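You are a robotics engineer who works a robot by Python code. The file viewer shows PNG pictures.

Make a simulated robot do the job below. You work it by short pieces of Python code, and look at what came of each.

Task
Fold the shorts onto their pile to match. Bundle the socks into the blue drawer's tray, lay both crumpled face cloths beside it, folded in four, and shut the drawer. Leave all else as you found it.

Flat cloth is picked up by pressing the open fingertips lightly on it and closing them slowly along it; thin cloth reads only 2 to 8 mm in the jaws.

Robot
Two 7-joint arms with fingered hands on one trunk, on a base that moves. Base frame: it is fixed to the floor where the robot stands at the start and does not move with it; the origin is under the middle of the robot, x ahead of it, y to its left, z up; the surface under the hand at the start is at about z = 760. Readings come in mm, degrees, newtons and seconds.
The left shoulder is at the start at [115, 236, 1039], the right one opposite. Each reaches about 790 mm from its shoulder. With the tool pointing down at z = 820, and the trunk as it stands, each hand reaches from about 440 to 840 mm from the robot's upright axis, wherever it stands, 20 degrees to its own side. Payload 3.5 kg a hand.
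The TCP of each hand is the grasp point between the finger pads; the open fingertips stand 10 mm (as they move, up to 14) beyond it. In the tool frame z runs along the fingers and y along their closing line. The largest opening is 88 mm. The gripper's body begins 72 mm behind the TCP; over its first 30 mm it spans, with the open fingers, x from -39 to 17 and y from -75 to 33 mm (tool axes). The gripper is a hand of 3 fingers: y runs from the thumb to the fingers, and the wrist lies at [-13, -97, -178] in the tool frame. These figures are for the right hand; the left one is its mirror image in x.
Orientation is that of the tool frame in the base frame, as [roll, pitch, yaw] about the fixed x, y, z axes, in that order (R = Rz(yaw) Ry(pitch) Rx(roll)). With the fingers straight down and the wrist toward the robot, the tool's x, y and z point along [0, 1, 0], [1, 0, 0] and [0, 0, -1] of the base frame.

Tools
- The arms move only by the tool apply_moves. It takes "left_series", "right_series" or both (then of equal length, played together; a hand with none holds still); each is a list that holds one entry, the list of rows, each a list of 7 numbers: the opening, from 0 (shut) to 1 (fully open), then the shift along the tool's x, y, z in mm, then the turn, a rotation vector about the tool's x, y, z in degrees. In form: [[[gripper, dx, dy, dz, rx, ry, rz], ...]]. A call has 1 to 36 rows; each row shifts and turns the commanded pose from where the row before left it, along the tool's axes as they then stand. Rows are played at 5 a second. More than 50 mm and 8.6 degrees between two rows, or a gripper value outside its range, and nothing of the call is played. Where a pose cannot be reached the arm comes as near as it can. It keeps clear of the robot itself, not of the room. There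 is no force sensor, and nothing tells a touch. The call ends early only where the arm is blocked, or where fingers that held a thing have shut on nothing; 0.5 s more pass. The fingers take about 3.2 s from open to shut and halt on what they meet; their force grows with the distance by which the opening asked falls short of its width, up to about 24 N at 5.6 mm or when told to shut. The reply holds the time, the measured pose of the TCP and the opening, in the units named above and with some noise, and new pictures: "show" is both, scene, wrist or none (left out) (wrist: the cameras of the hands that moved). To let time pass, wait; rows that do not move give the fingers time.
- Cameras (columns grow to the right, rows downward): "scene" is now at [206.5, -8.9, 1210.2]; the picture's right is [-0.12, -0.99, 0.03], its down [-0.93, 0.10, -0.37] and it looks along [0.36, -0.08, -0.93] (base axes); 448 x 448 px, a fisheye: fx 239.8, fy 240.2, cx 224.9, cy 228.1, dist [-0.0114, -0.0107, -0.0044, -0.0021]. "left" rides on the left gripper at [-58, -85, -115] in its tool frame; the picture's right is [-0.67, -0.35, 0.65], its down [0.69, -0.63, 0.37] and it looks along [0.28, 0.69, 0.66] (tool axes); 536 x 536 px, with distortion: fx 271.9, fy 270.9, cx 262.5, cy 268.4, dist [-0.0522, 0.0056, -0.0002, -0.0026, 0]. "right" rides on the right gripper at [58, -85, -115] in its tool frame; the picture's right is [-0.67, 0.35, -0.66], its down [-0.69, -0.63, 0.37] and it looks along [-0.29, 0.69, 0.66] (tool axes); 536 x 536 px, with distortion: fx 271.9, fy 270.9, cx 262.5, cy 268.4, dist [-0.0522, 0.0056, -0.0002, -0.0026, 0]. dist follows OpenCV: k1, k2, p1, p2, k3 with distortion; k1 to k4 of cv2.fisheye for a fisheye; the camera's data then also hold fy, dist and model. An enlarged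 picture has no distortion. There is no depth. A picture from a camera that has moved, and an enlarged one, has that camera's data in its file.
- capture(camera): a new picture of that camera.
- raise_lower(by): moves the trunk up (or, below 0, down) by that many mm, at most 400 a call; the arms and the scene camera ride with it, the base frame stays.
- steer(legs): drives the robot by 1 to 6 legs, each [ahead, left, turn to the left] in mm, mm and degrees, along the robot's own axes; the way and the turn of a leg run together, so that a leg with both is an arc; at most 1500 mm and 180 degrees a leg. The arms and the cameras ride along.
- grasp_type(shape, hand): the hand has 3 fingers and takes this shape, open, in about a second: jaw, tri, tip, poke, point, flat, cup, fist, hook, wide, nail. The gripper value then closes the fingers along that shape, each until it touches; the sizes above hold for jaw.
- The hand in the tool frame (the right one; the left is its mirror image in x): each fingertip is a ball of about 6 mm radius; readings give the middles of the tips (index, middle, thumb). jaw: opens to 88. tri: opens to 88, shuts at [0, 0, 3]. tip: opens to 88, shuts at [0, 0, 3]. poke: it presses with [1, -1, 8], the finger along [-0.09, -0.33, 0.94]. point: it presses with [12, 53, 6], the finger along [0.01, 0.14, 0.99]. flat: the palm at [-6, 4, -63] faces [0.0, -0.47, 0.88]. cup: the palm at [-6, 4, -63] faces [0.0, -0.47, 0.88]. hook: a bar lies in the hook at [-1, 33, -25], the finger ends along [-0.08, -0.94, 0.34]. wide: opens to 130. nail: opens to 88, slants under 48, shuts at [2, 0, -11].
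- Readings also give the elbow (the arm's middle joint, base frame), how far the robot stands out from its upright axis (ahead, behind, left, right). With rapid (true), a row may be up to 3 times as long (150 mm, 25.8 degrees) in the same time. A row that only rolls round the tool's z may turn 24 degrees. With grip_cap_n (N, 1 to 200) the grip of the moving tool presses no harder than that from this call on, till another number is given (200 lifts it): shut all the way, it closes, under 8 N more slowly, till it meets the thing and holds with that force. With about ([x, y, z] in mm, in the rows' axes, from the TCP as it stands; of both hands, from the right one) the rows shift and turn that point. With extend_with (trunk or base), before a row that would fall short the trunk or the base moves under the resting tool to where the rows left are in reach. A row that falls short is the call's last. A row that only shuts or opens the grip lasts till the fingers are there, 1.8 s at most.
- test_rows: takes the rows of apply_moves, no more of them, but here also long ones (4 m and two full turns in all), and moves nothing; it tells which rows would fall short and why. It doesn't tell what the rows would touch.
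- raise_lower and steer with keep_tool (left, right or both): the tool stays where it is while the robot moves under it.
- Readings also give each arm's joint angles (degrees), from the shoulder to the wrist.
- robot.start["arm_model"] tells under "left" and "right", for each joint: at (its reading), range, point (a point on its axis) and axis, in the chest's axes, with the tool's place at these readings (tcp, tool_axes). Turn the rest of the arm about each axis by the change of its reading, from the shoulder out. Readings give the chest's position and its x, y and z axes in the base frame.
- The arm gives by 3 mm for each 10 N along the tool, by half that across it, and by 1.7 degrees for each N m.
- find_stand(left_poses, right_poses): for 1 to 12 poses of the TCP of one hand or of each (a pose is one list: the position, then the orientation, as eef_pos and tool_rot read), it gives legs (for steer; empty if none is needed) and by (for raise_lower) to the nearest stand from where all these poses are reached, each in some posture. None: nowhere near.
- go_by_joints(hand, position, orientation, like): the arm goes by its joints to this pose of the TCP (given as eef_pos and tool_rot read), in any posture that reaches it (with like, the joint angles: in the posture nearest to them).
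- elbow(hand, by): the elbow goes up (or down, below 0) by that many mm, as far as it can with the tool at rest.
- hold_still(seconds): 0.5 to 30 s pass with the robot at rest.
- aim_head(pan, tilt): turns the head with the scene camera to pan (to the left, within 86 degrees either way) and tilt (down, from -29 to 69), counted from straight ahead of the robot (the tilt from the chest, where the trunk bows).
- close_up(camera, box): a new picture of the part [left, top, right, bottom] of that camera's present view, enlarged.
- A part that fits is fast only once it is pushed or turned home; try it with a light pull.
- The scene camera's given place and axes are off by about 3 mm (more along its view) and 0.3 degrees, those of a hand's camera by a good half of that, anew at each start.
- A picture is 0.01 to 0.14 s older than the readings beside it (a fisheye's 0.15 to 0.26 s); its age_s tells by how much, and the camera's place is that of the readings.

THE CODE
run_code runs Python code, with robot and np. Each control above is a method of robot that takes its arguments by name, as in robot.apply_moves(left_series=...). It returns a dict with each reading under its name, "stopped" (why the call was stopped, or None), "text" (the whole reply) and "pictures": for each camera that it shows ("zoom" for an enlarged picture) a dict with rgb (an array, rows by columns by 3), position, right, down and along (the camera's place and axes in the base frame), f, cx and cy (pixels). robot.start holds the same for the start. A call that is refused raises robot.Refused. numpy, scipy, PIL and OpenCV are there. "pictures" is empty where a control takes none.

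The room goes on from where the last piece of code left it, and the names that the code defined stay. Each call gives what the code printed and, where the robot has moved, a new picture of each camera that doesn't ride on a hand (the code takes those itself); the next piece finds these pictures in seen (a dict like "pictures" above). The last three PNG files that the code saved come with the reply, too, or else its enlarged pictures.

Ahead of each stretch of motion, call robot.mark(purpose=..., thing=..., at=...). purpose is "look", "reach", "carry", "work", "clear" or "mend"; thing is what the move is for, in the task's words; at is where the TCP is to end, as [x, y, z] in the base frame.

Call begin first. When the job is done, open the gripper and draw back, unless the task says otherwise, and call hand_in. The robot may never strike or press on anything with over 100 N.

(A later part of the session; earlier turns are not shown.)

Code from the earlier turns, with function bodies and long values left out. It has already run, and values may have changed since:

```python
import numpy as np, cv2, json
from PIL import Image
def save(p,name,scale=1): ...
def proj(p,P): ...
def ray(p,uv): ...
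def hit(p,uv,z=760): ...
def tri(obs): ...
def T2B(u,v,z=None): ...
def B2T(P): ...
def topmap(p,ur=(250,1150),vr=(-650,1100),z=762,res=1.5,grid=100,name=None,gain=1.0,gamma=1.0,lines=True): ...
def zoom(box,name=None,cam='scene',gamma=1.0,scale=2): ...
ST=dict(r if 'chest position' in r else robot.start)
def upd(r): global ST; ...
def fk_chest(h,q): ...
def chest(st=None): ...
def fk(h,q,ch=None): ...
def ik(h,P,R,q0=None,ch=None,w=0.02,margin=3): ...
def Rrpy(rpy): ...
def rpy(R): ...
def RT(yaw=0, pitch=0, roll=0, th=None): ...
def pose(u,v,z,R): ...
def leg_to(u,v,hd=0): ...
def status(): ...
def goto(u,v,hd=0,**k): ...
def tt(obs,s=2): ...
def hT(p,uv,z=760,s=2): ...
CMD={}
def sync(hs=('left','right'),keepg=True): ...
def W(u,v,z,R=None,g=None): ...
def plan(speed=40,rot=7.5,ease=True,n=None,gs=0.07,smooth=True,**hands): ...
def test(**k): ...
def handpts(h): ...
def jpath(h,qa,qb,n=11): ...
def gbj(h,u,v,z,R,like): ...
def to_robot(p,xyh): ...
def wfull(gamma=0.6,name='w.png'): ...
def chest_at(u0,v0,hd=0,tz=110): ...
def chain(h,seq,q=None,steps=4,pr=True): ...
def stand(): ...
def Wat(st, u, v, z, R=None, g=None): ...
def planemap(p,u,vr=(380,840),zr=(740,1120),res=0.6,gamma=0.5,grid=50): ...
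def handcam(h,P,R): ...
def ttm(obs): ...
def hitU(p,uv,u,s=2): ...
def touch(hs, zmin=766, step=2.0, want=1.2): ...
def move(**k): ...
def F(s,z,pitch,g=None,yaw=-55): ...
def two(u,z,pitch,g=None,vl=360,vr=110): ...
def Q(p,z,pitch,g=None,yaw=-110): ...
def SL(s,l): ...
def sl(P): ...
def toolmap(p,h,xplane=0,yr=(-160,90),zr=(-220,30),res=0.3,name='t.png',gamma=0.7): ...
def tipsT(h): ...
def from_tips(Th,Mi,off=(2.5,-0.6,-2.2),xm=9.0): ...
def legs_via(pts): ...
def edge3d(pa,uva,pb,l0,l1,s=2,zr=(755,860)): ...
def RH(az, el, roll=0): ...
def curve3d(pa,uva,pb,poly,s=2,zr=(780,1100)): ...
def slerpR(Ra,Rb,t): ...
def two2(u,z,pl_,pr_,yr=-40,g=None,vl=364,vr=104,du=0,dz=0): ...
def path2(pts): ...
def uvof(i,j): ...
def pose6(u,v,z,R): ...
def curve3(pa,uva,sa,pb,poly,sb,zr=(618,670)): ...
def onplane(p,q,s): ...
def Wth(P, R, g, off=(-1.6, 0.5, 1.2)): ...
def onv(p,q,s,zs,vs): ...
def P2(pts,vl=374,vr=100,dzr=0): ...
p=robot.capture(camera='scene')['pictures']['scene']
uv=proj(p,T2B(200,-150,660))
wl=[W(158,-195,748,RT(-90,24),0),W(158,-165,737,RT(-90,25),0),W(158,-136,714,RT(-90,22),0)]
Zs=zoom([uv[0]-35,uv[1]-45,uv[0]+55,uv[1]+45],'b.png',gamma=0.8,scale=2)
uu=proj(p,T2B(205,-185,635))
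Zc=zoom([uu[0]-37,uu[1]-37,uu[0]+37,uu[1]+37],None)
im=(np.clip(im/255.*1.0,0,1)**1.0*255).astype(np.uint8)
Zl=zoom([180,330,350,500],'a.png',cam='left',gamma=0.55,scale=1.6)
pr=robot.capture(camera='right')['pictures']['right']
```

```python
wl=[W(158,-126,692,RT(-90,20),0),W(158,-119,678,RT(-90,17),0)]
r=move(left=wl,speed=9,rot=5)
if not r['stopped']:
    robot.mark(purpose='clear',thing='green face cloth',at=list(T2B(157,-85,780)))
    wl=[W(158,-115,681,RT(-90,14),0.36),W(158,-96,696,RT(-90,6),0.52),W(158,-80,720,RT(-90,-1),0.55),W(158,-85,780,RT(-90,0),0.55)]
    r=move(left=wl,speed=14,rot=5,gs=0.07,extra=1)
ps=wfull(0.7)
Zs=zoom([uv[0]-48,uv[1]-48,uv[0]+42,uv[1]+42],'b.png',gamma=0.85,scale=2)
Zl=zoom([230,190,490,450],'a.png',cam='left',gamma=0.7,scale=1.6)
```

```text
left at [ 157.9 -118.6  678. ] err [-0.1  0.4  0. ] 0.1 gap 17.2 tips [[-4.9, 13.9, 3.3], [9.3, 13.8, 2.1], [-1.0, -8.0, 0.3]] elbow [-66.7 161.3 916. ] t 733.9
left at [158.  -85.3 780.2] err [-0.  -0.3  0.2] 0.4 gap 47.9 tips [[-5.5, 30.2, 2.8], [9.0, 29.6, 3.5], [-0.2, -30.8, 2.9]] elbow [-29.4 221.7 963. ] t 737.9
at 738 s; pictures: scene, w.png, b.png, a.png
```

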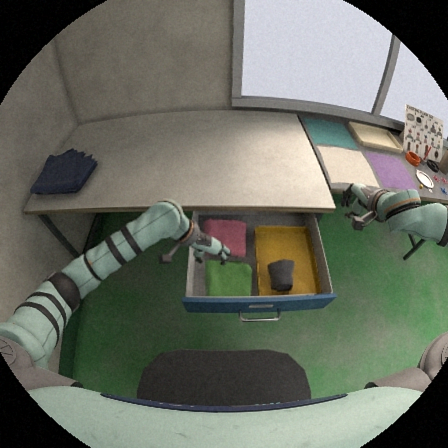

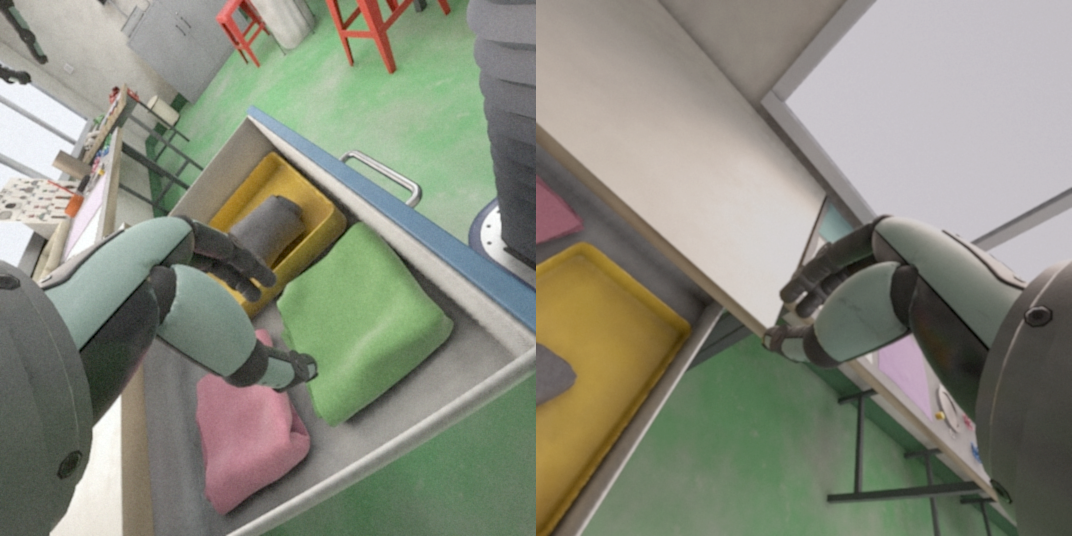

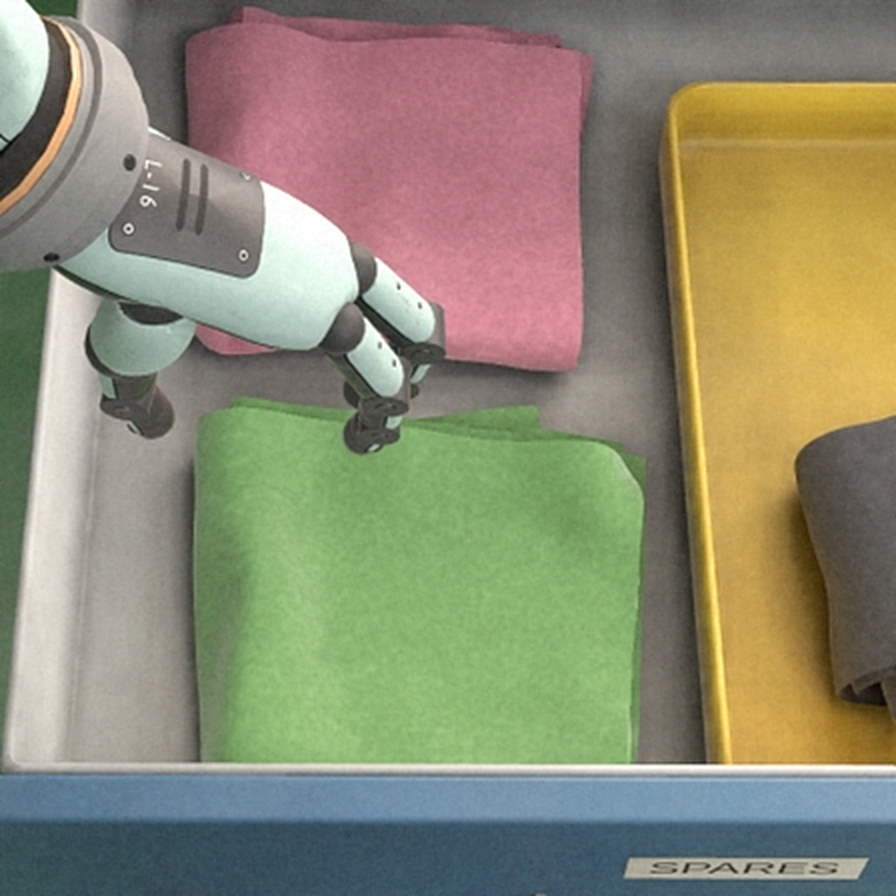

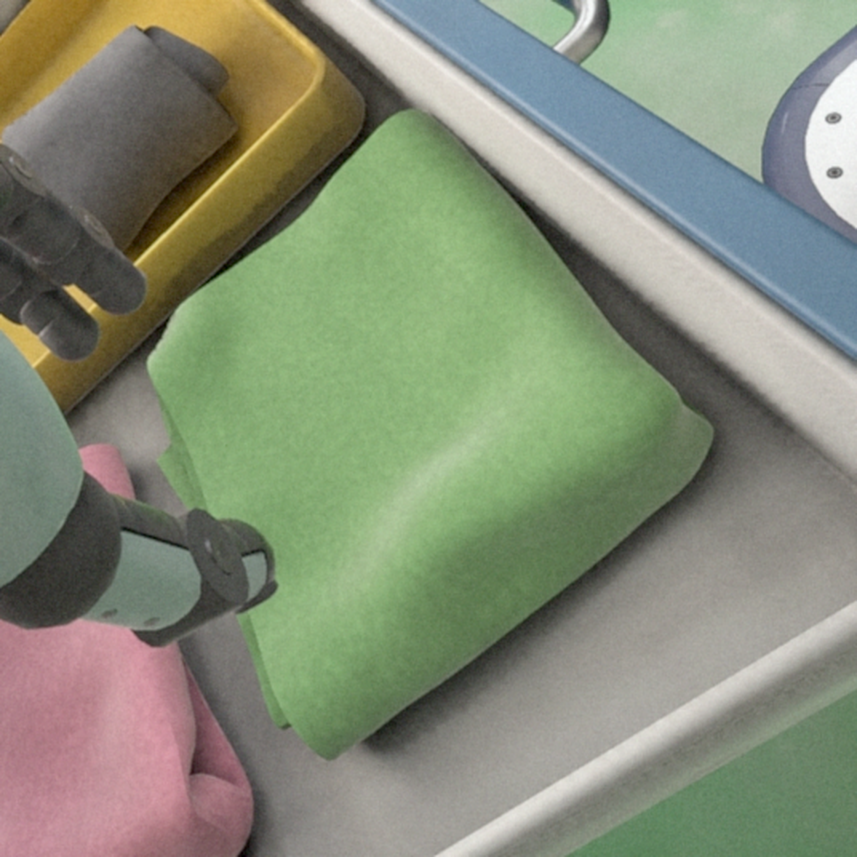

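```python
im=topmap(Zs,(95,290),(-240,-30),z=628,res=0.23,grid=25,name='c.png',gamma=0.9)
for nm,q,z in [('L2',(646,460),627),('low',(537,407),625),('crest far',(197,418),640),('inner crest',(235,398),632)]: print(nm,hT(Zs,q,z,2))
uu=proj(p,T2B(212,-190,630))
Zc=zoom([uu[0]-37,uu[1]-37,uu[0]+37,uu[1]+37],None)
Image.fromarray(np.asarray(Zc['rgb'])[140:310,140:310].astype(np.uint8)).resize((900,900),Image.LANCZOS).save('b.png')
Zl=zoom([240,255,340,355],'a.png',cam='left',gamma=0.7,scale=1.6)
```

```text
L2 [ 216.4 -212.6  627. ]
low [ 238.7 -174.2  625. ]
crest far [226.2 -50.9 640. ]
inner crest [238.4 -63.6 632. ]
at 738 s; pictures: c.png, b.png, a.png
```

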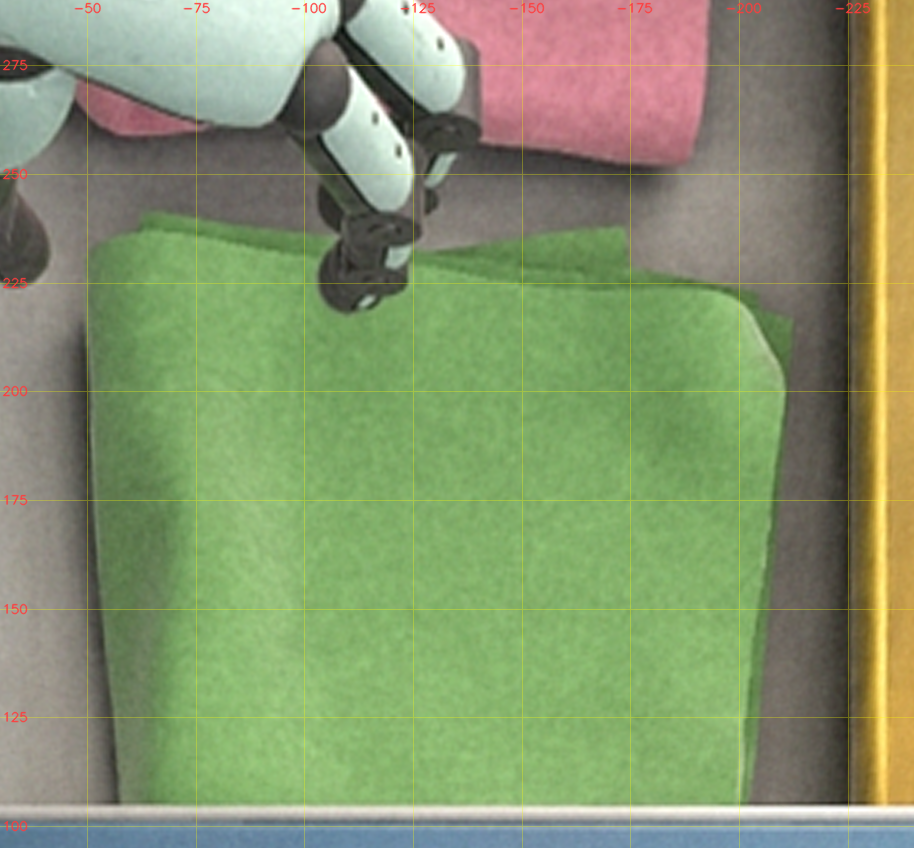

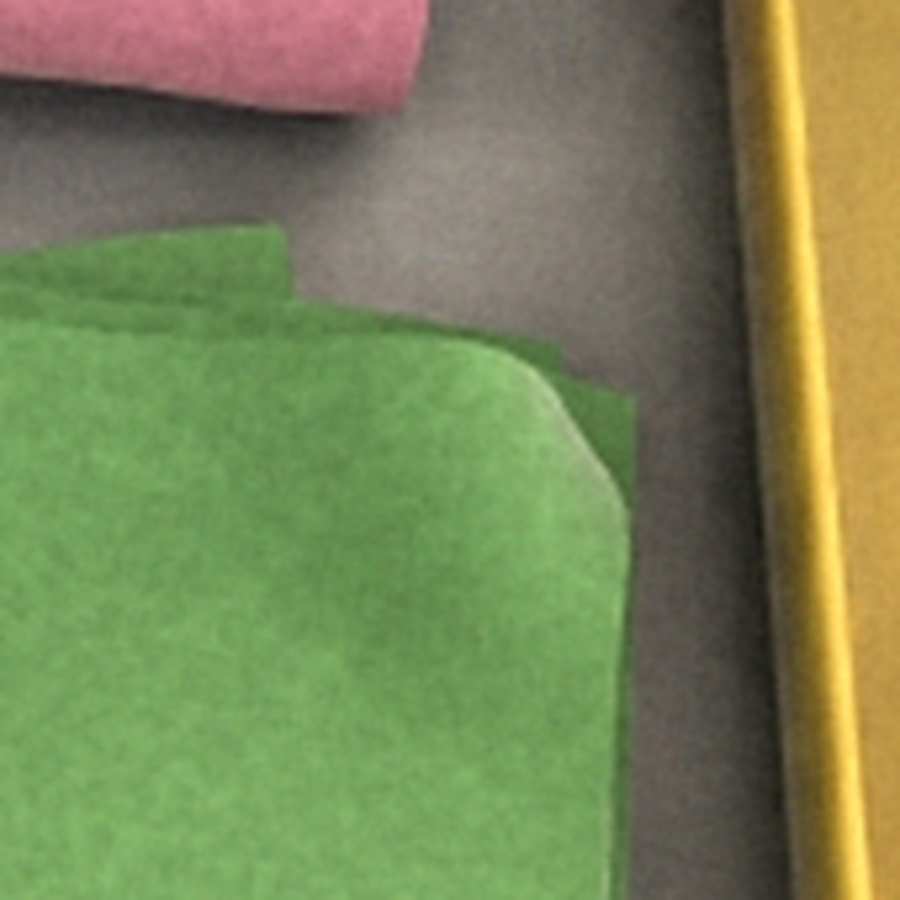

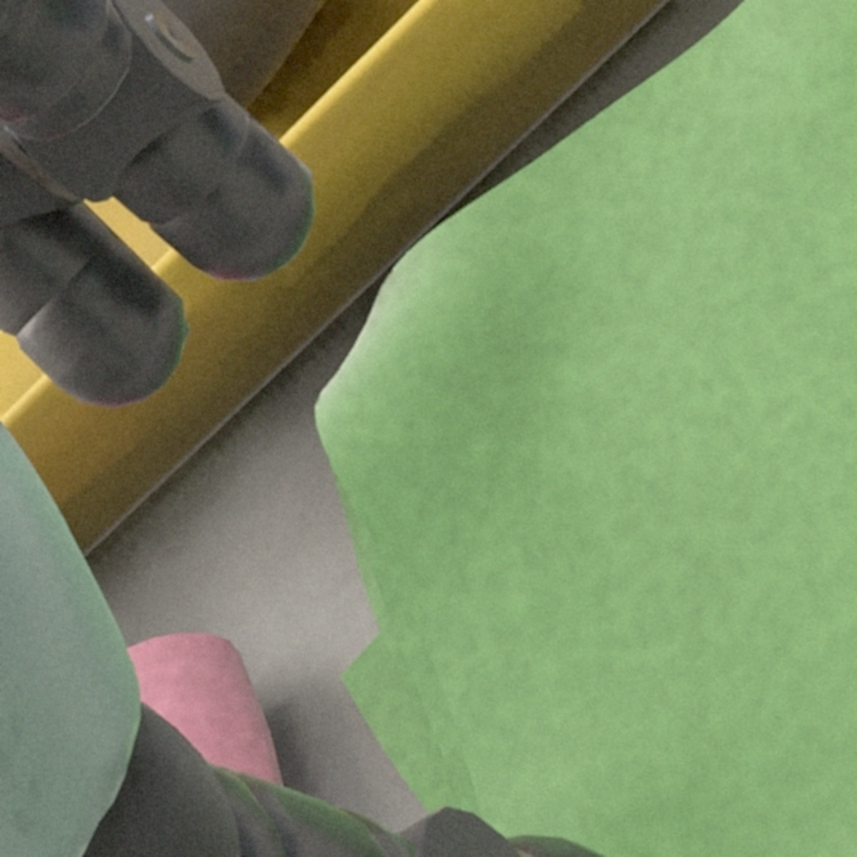

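```python
for yw in (0,12):
    A=[W(90,-420,880,RT(yw,14),0.1),W(18,-375,760,RT(yw,20),0.0),W(15,-355,680,RT(yw,28),0.0)]
    B=[W(190,-348,672,RT(yw,45),0.0),W(376,-345,666,RT(yw,56),0.0)]
    t=test(right=A+B,speed=30)
print('face',hT(Zs,(450,820),733,2),hT(Zs,(450,777),733,2))
pl=ps['left']; print('face by left cam',[hT(pl,q,733,1) for q in [(252,107),(400,208),(530,305)]])
```

```text
27 rows: right hand would fall short: row 15, 16, 17, 18, 19, 20, 21, 22, 23, 24, 25, 26, 27 (row 15: the arm would meet the robot's body; short by 13.0 mm and 2.0 degrees; the last pose is in reach with the trunk moved by -100.0 mm; with extend_with the robot looks for a place from which the rows are in reach)
right fingertips at the last pose, as now bent (base frame): [[488.0, -163.0, 677.0], [495.0, -175.0, 676.0], [475.0, -174.0, 652.0]]
27 rows: right hand would fall short: row 25, 26, 27 (row 25: the arm is stretched; short by 20.0 mm and 1.0 degrees; the last pose is in reach with the trunk moved by -100.0 mm; with extend_with the robot looks for a place from which the rows are in reach)
right fingertips at the last pose, as now bent (base frame): [[486.0, -161.0, 677.0], [495.0, -172.0, 676.0], [475.0, -175.0, 652.0]]
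face [  52.6 -137.3  733. ] [  64.8 -137.5  733. ]
face by left cam [array([  61.4, -432.5,  733. ]), array([  62.4, -118.3,  733. ]), array([ 63.5, -28.5, 733. ])]
at 738 s; pictures: scene
```

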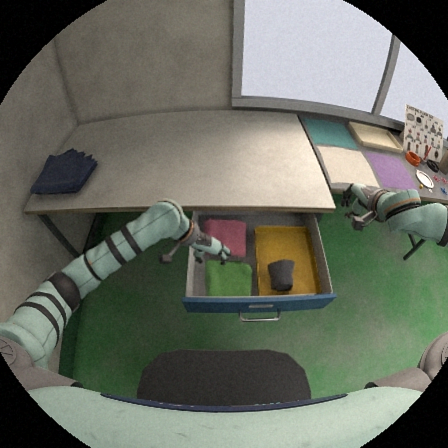

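```python
wr=[W(90,-425,890,RT(12,14),0.1),W(16,-375,775,RT(14,24),0.0)]
wl=[W(150,-10,880,RT(-70,0),0.55),W(130,130,960,RT(-40,8),0.55)]
t=test(left=wl,right=wr,speed=30)
robot.mark(purpose='reach',thing='blue drawer',at=list(T2B(16,-375,685)))
if 'every row' in t['text']:
    r=move(left=wl,right=wr,speed=30)
    if not r['stopped']:
        r=upd(robot.raise_lower(by=-90)); print(r['stopped']); sync(('left','right')); CMD['left'][2],CMD['right'][2]=0.55,0.0
status(); print(tipsT('right'))
B=[W(60,-365,680,RT(13,31),0.0),W(190,-352,672,RT(12,45),0.0),W(380,-345,666,RT(10,56),0.0)]
t=test(right=B,speed=30)
ps=wfull(0.7)
```

```text
12 rows: every row is in reach
left fingertips at the last pose, as now bent (base frame): [[97.0, 156.0, 961.0], [101.0, 170.0, 961.0], [40.0, 179.0, 952.0]]
right fingertips at the last pose, as now bent (base frame): [[169.0, -326.0, 778.0], [178.0, -337.0, 777.0], [150.0, -346.0, 766.0]]
left at [129.7 130.4 959.9] err [-0.3  0.4 -0.1] 0.4 gap 48.5 tips [[-5.5, 30.2, 2.8], [9.0, 29.6, 3.5], [-0.2, -30.8, 2.9]] elbow [-171.3  402.8 1076. ] t 741.3
right at [  16.3 -374.9  773.8] err [ 0.3  0.1 -1.2] 0.2 gap 0.0 tips [[4.9, 3.6, 4.2], [-9.2, 1.8, 2.4], [0.3, -3.2, 1.8]] elbow [-187.9 -645.6 1078. ] t 741.3
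None
t 743.0 stop None base uv [-280.4 -117.5] hd 0.1 chest z 1074.9 [-158.0, 296.0]
  left [129.2 130.2 870.2] [171.8, 0.0, 73.1] gap 48.5 q [12.6, 100.2, -11.0, 138.8, 79.6, -36.1, 32.4]
  right [  15.9 -374.6  685.4] [156.2, 0.2, 126.9] gap 0.0 q [-27.6, 56.0, -24.4, 135.0, -34.7, -33.0, 85.7]
[[  19.5 -368.7  683. ]
 [  20.6 -382.9  684. ]
 [  13.9 -375.8  681.8]]
15 rows: every row is in reach
right fingertips at the last pose, as now bent (base frame): [[487.0, -164.0, 668.0], [492.0, -177.0, 667.0], [485.0, -172.0, 663.0]]
at 743 s; pictures: scene, w.png
```

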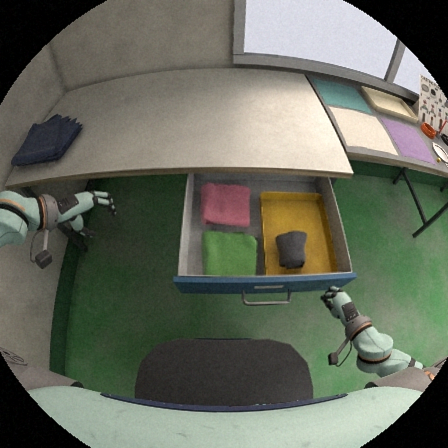

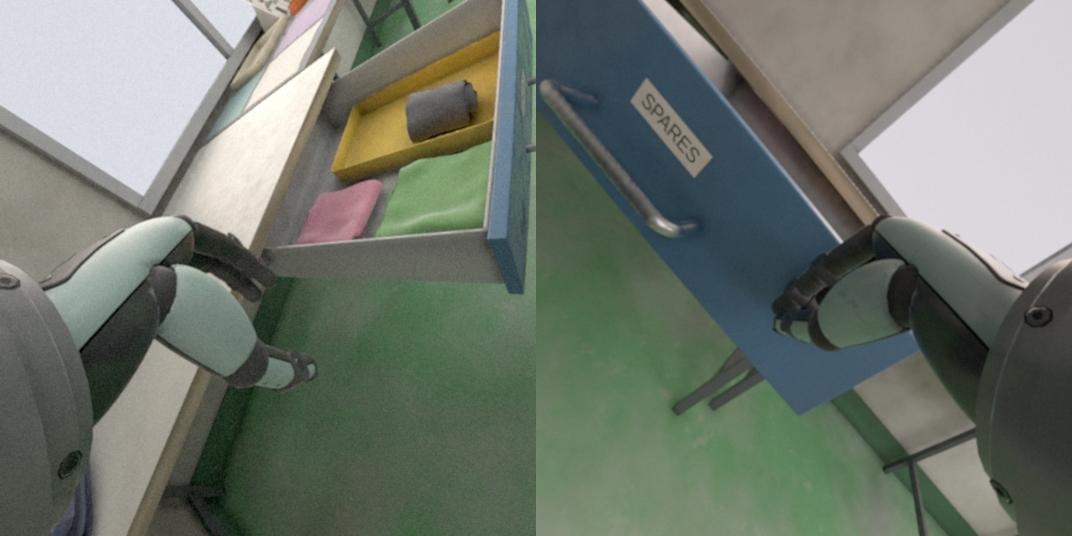

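```python
p=robot.capture(camera='scene')['pictures']['scene']
uv=proj(p,T2B(230,-224,650))
Zs=zoom([uv[0]-80,uv[1]-80,uv[0]+80,uv[1]+80],'a.png',gamma=0.85,scale=2)
B=[W(45,-373,683,RT(14,30),0.0),W(190,-371,676,RT(12,45),0.0),W(350,-370,668,RT(10,56),0.0)]
t=test(right=B+[W(382,-370,668,RT(10,56),0.0)],speed=16)
robot.mark(purpose='work',thing='blue drawer',at=list(T2B(372,-370,668)))
if 'every row' in t['text']:
    r=move(right=B[:1],speed=9,rot=4,ease=False)
    if not r['stopped']: r=move(right=B[1:],speed=16,rot=4)
print(tipsT('right'))
ps=wfull(0.7)
Zs2=zoom([uv[0]-100,uv[1]-110,uv[0]+100,uv[1]+50],'b.png',gamma=0.8,scale=2)
```

```text
25 rows: every row is in reach
right fingertips at the last pose, as now bent (base frame): [[498.0, -186.0, 670.0], [504.0, -199.0, 669.0], [496.0, -194.0, 665.0]]
right at [  41.5 -372.8  683.3] err [-3.5  0.2  0.3] 0.8 gap 0.0 tips [[5.5, 3.7, 3.0], [-9.2, -1.4, 2.3], [0.4, -4.3, 1.9]] elbow [-346.1 -570.5  903. ] t 744.2
right at [ 345.9 -370.1  669.1] err [-4.1 -0.1  1.1] 0.4 gap 0.0 tips [[4.9, 0.7, 2.4], [-8.5, -2.6, 0.8], [0.0, -6.2, 1.9]] elbow [-119.8 -365.1  775. ] t 749.0
[[ 347.4 -364.8  668.3]
 [ 346.6 -378.6  666.5]
 [ 344.1 -370.4  662.9]]
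at 749 s; pictures: scene, a.png, w.png, b.png
```

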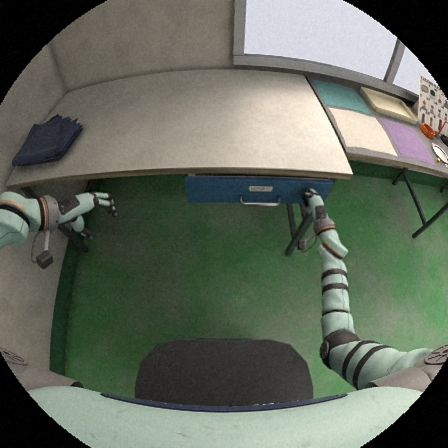

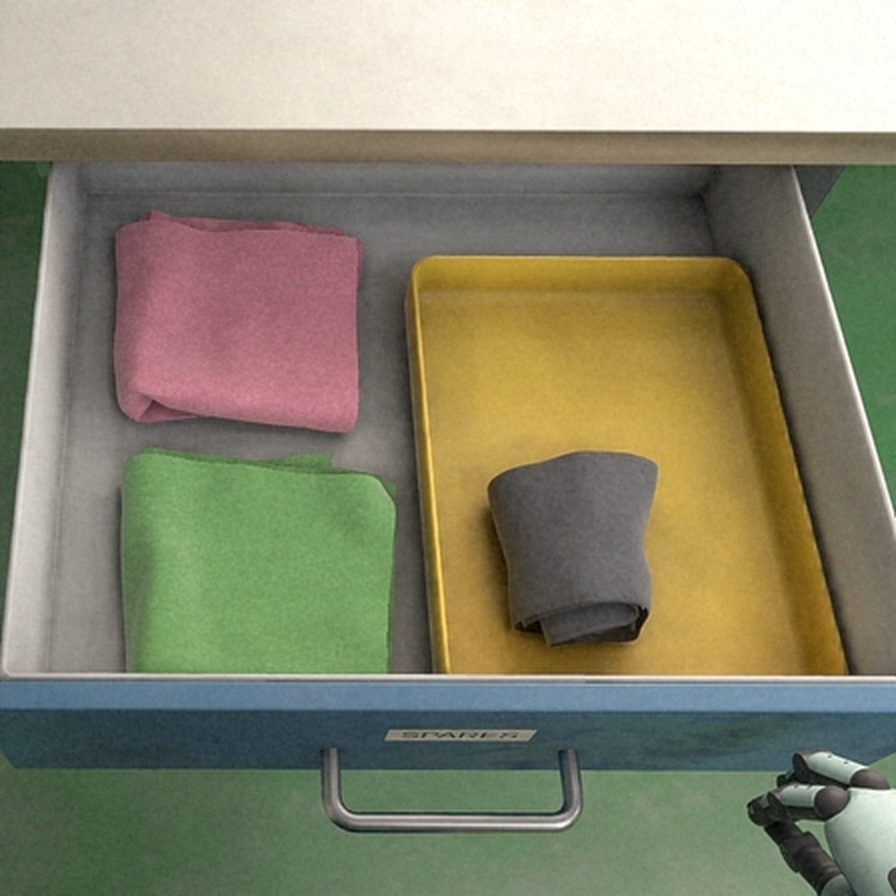

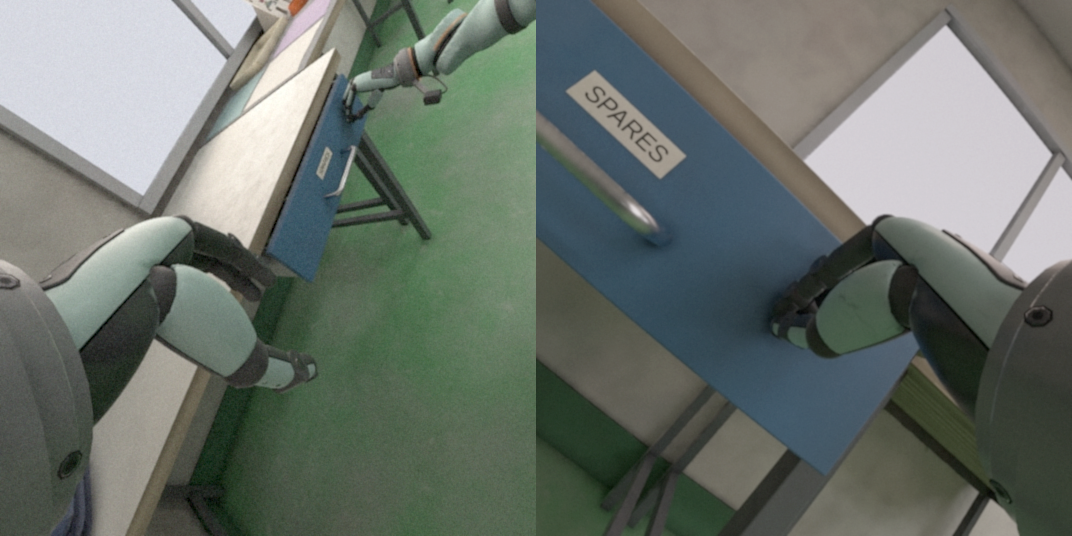

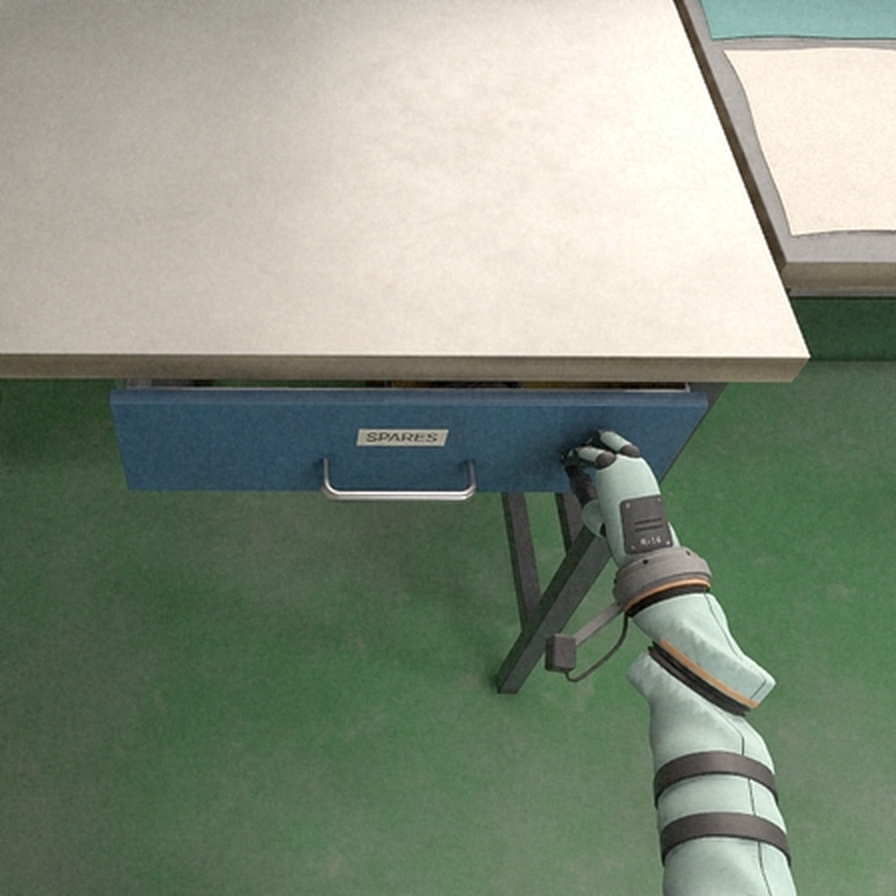

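```python
print('face top',hT(Zs2,(400,406),733,2),'table lower edge',hT(Zs2,(400,380),733,2),'upper',hT(Zs2,(400,356),762,2))
for u_ in (376,383,389):
    r=move(right=[W(u_,-370,668,RT(10,56),0.0)],speed=7,ease=False)
    e=B2T(np.array(ST['right_eef_pos'])-CMD['right'][0])[0]
    if r['stopped'] or e<-7: break
print(tipsT('right'))
Zs2=zoom([uv[0]-100,uv[1]-110,uv[0]+100,uv[1]+50],'b.png',gamma=0.8,scale=2)
Zl=zoom([230,30,450,300],'a.png',cam='left',gamma=0.7,scale=1.6)
```

```text
face top [ 347.6 -218.4  733. ] table lower edge [ 373.1 -220.2  733. ] upper [ 370.2 -216.2  762. ]
right at [ 373.9 -370.1  668.3] err [-2.1 -0.1  0.3] 0.3 gap 0.3 tips [[6.6, 2.2, 2.8], [-8.5, -2.6, 0.8], [0.1, -5.9, 0.7]] elbow [ -89.8 -365.8  784. ] t 750.6
right at [ 377.6 -370.   669.2] err [-5.4 -0.   1.2] 0.3 gap 0.3 tips [[6.1, -0.4, 2.0], [-9.7, -3.0, 0.0], [0.0, -7.2, 0.6]] elbow [ -84.4 -365.9  786. ] t 751.1
right at [ 379.5 -369.9  670.6] err [-9.5  0.1  2.6] 0.4 gap 0.3 tips [[4.6, -2.7, 1.6], [-8.5, -5.2, -1.1], [0.4, -8.0, 1.6]] elbow [ -81.2 -366.1  787. ] t 751.9
[[ 378.6 -365.4  667.5]
 [ 377.2 -378.9  666.9]
 [ 376.4 -370.   663.1]]
at 752 s; pictures: scene, b.png, a.png
```

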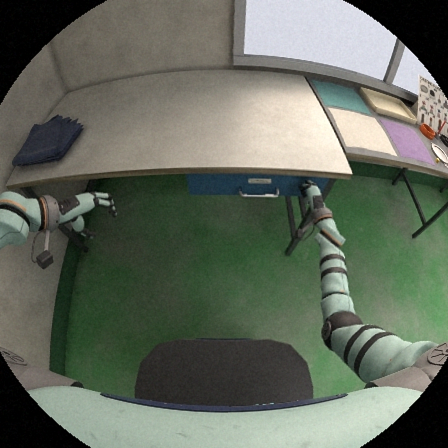

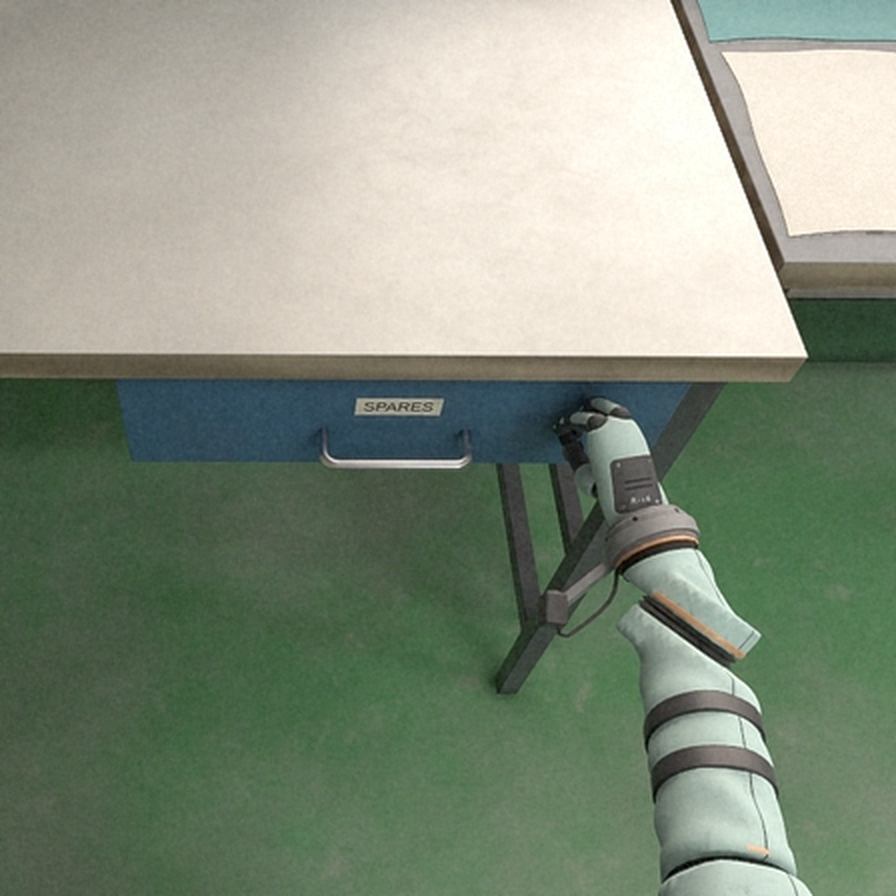

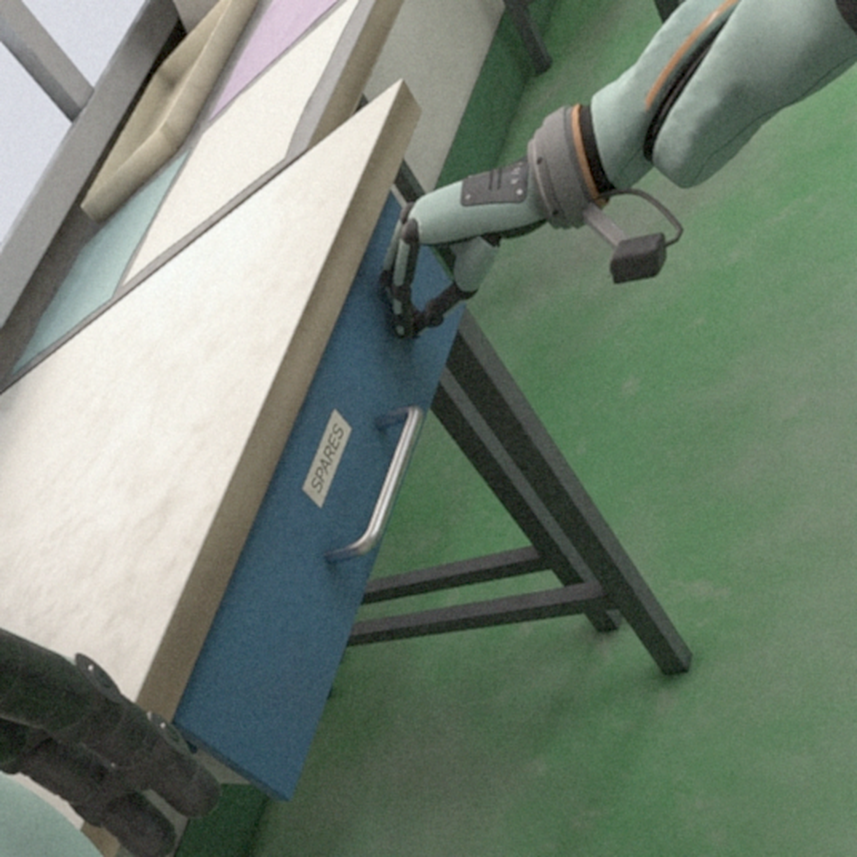

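```python
robot.mark(purpose='clear',thing='blue drawer',at=list(T2B(190,-390,800)))
wr=[W(335,-372,672,RT(10,54),0.05),W(255,-382,725,RT(10,40),0.45),W(190,-390,800,RT(10,25),0.9)]
wl=[W(129,130,870,None,0.55),W(129,130,870,None,0.75),W(129,130,870,None,0.9)]
wl=[[None,None,g] for g in (0.55,0.75,0.9)]
t=test(right=wr,left=wl,speed=24)
if 'every row' in t['text']: r=move(right=wr,left=wl,speed=24,extra=1)
status()
p=robot.capture(camera='scene')['pictures']['scene']
Zs3=zoom([uv[0]-100,uv[1]-110,uv[0]+100,uv[1]+50],'b.png',gamma=0.8,scale=2)
print('face bottom now',hT(Zs3,(200,462),618,2),'before (pressed)',hT(Zs2,(200,462),618,2))
q=proj(p,T2B(580,615,820)); Zp=zoom([max(0,q[0]-50),q[1]-50,max(0,q[0]-50)+100,q[1]+50],'a.png',gamma=0.55,scale=2)
p0=robot.start['pictures']['scene']
Image.fromarray(np.hstack([np.asarray(p0['rgb']),np.asarray(p['rgb'])]).astype(np.uint8)).resize((1792,896),Image.LANCZOS).save('c.png')
```

```text
17 rows: every row is in reach
left fingertips at the last pose, as now bent (base frame): [[97.0, 156.0, 871.0], [101.0, 170.0, 871.0], [40.0, 179.0, 862.0]]
right fingertips at the last pose, as now bent (base frame): [[323.0, -283.0, 797.0], [327.0, -297.0, 799.0], [321.0, -290.0, 795.0]]
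right at [ 189.9 -390.2  799.2] err [-0.1 -0.2 -0.8] 0.5 gap 80.2 tips [[4.4, 45.4, 2.8], [-9.9, 44.5, 3.3], [-1.0, -45.5, 3.3]] elbow [-153.  -645.1  980. ] t 755.6
left at [130.  130.3 869.1] err [ 0.7  0.1 -1.1] 0.1 gap 79.9 tips [[-5.9, 45.7, 3.2], [9.1, 44.4, 2.8], [-0.2, -45.9, 2.3]] elbow [-150.2  416.8 1108. ] t 755.6
t 755.6 stop None base uv [-280.4 -117.4] hd 0.1 chest z 1077.1 [-158.0, 296.0]
  left [130.  130.3 869.1] [171.9, 0.1, 73.1] gap 79.9 q [13.0, 99.1, -11.8, 138.6, 79.3, -36.8, 32.3]
  right [ 189.9 -390.2  799.2] [154.6, 0.0, 122.5] gap 80.2 q [13.0, 75.9, -28.3, 134.8, 12.9, -54.2, 89.8]
face bottom now [381.7 -60.3 618. ] before (pressed) [380.3 -59.6 618. ]
at 756 s; pictures: scene, b.png, a.png, c.png
```

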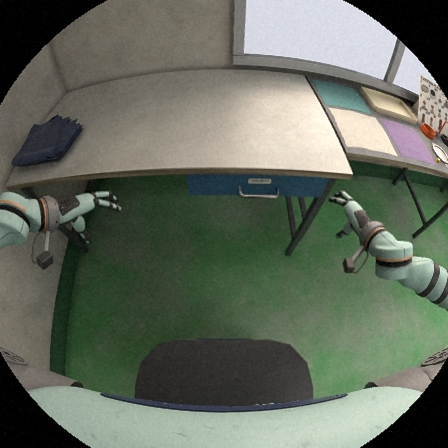

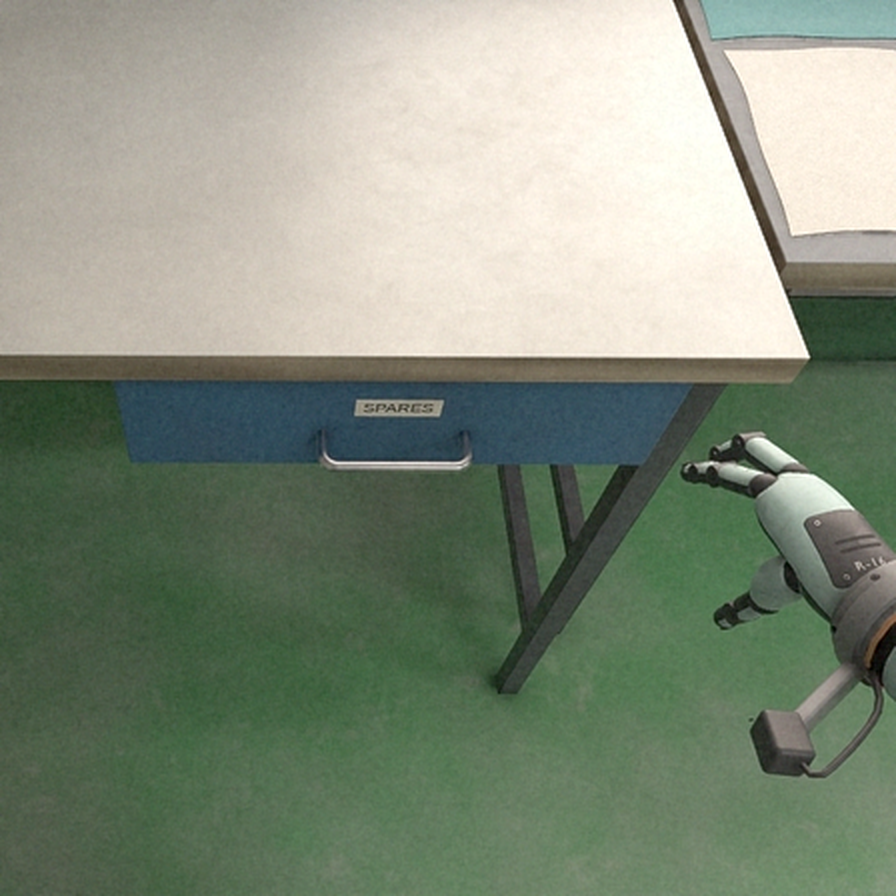

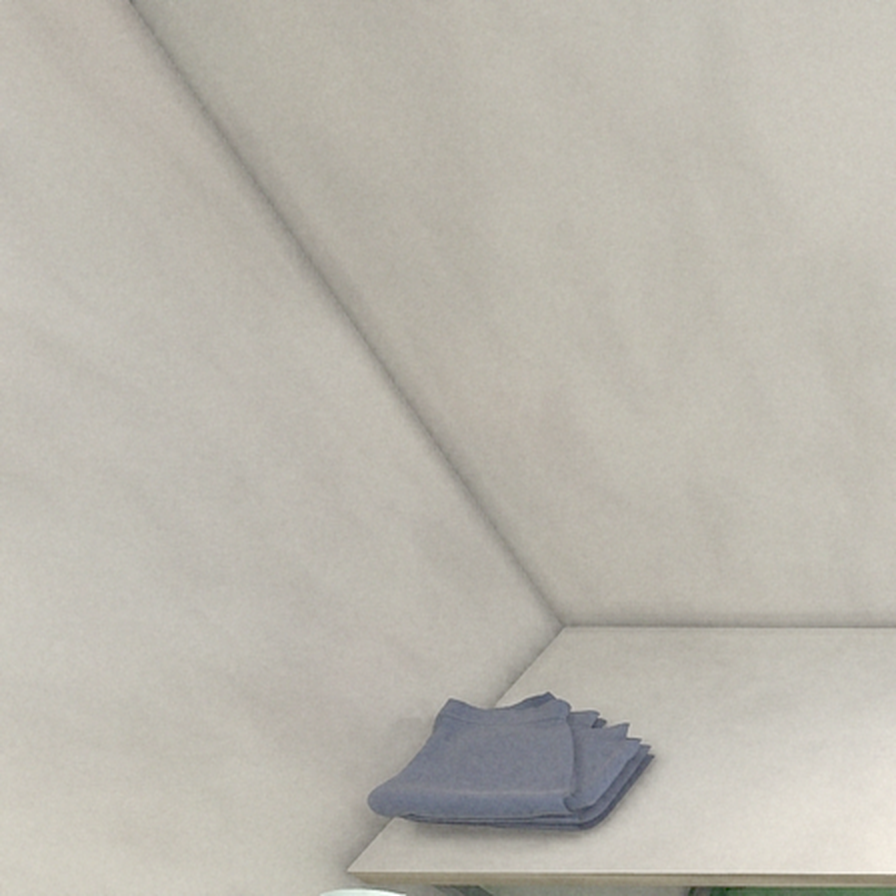

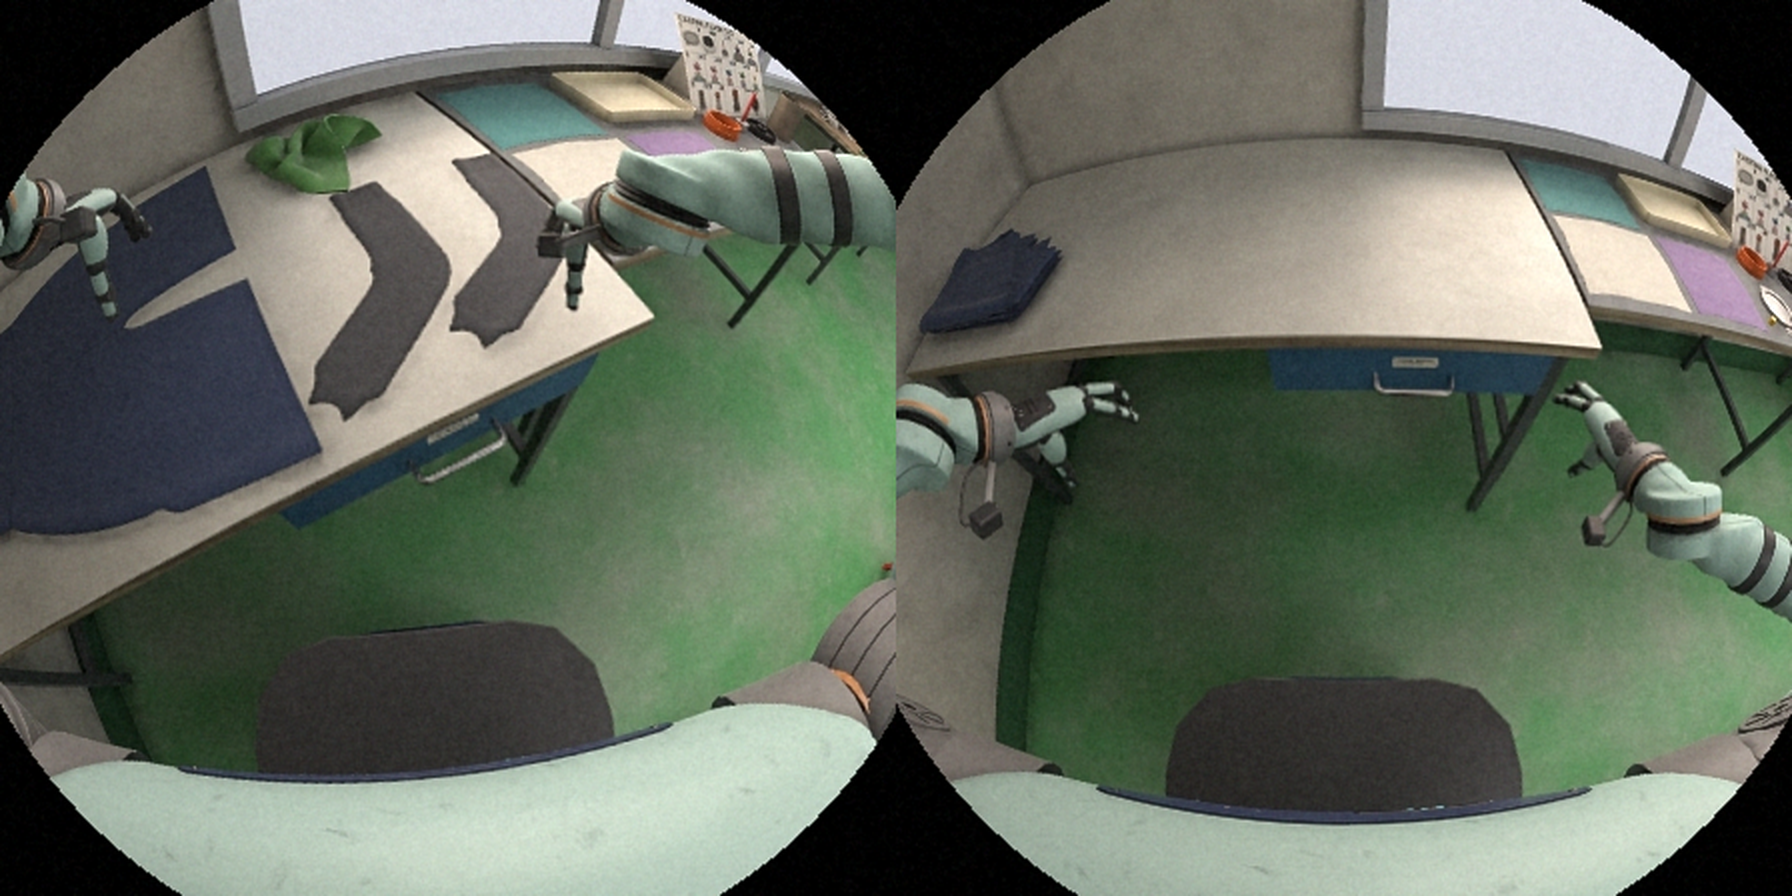

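Request:
hand_in()

```text
Handed in.
```

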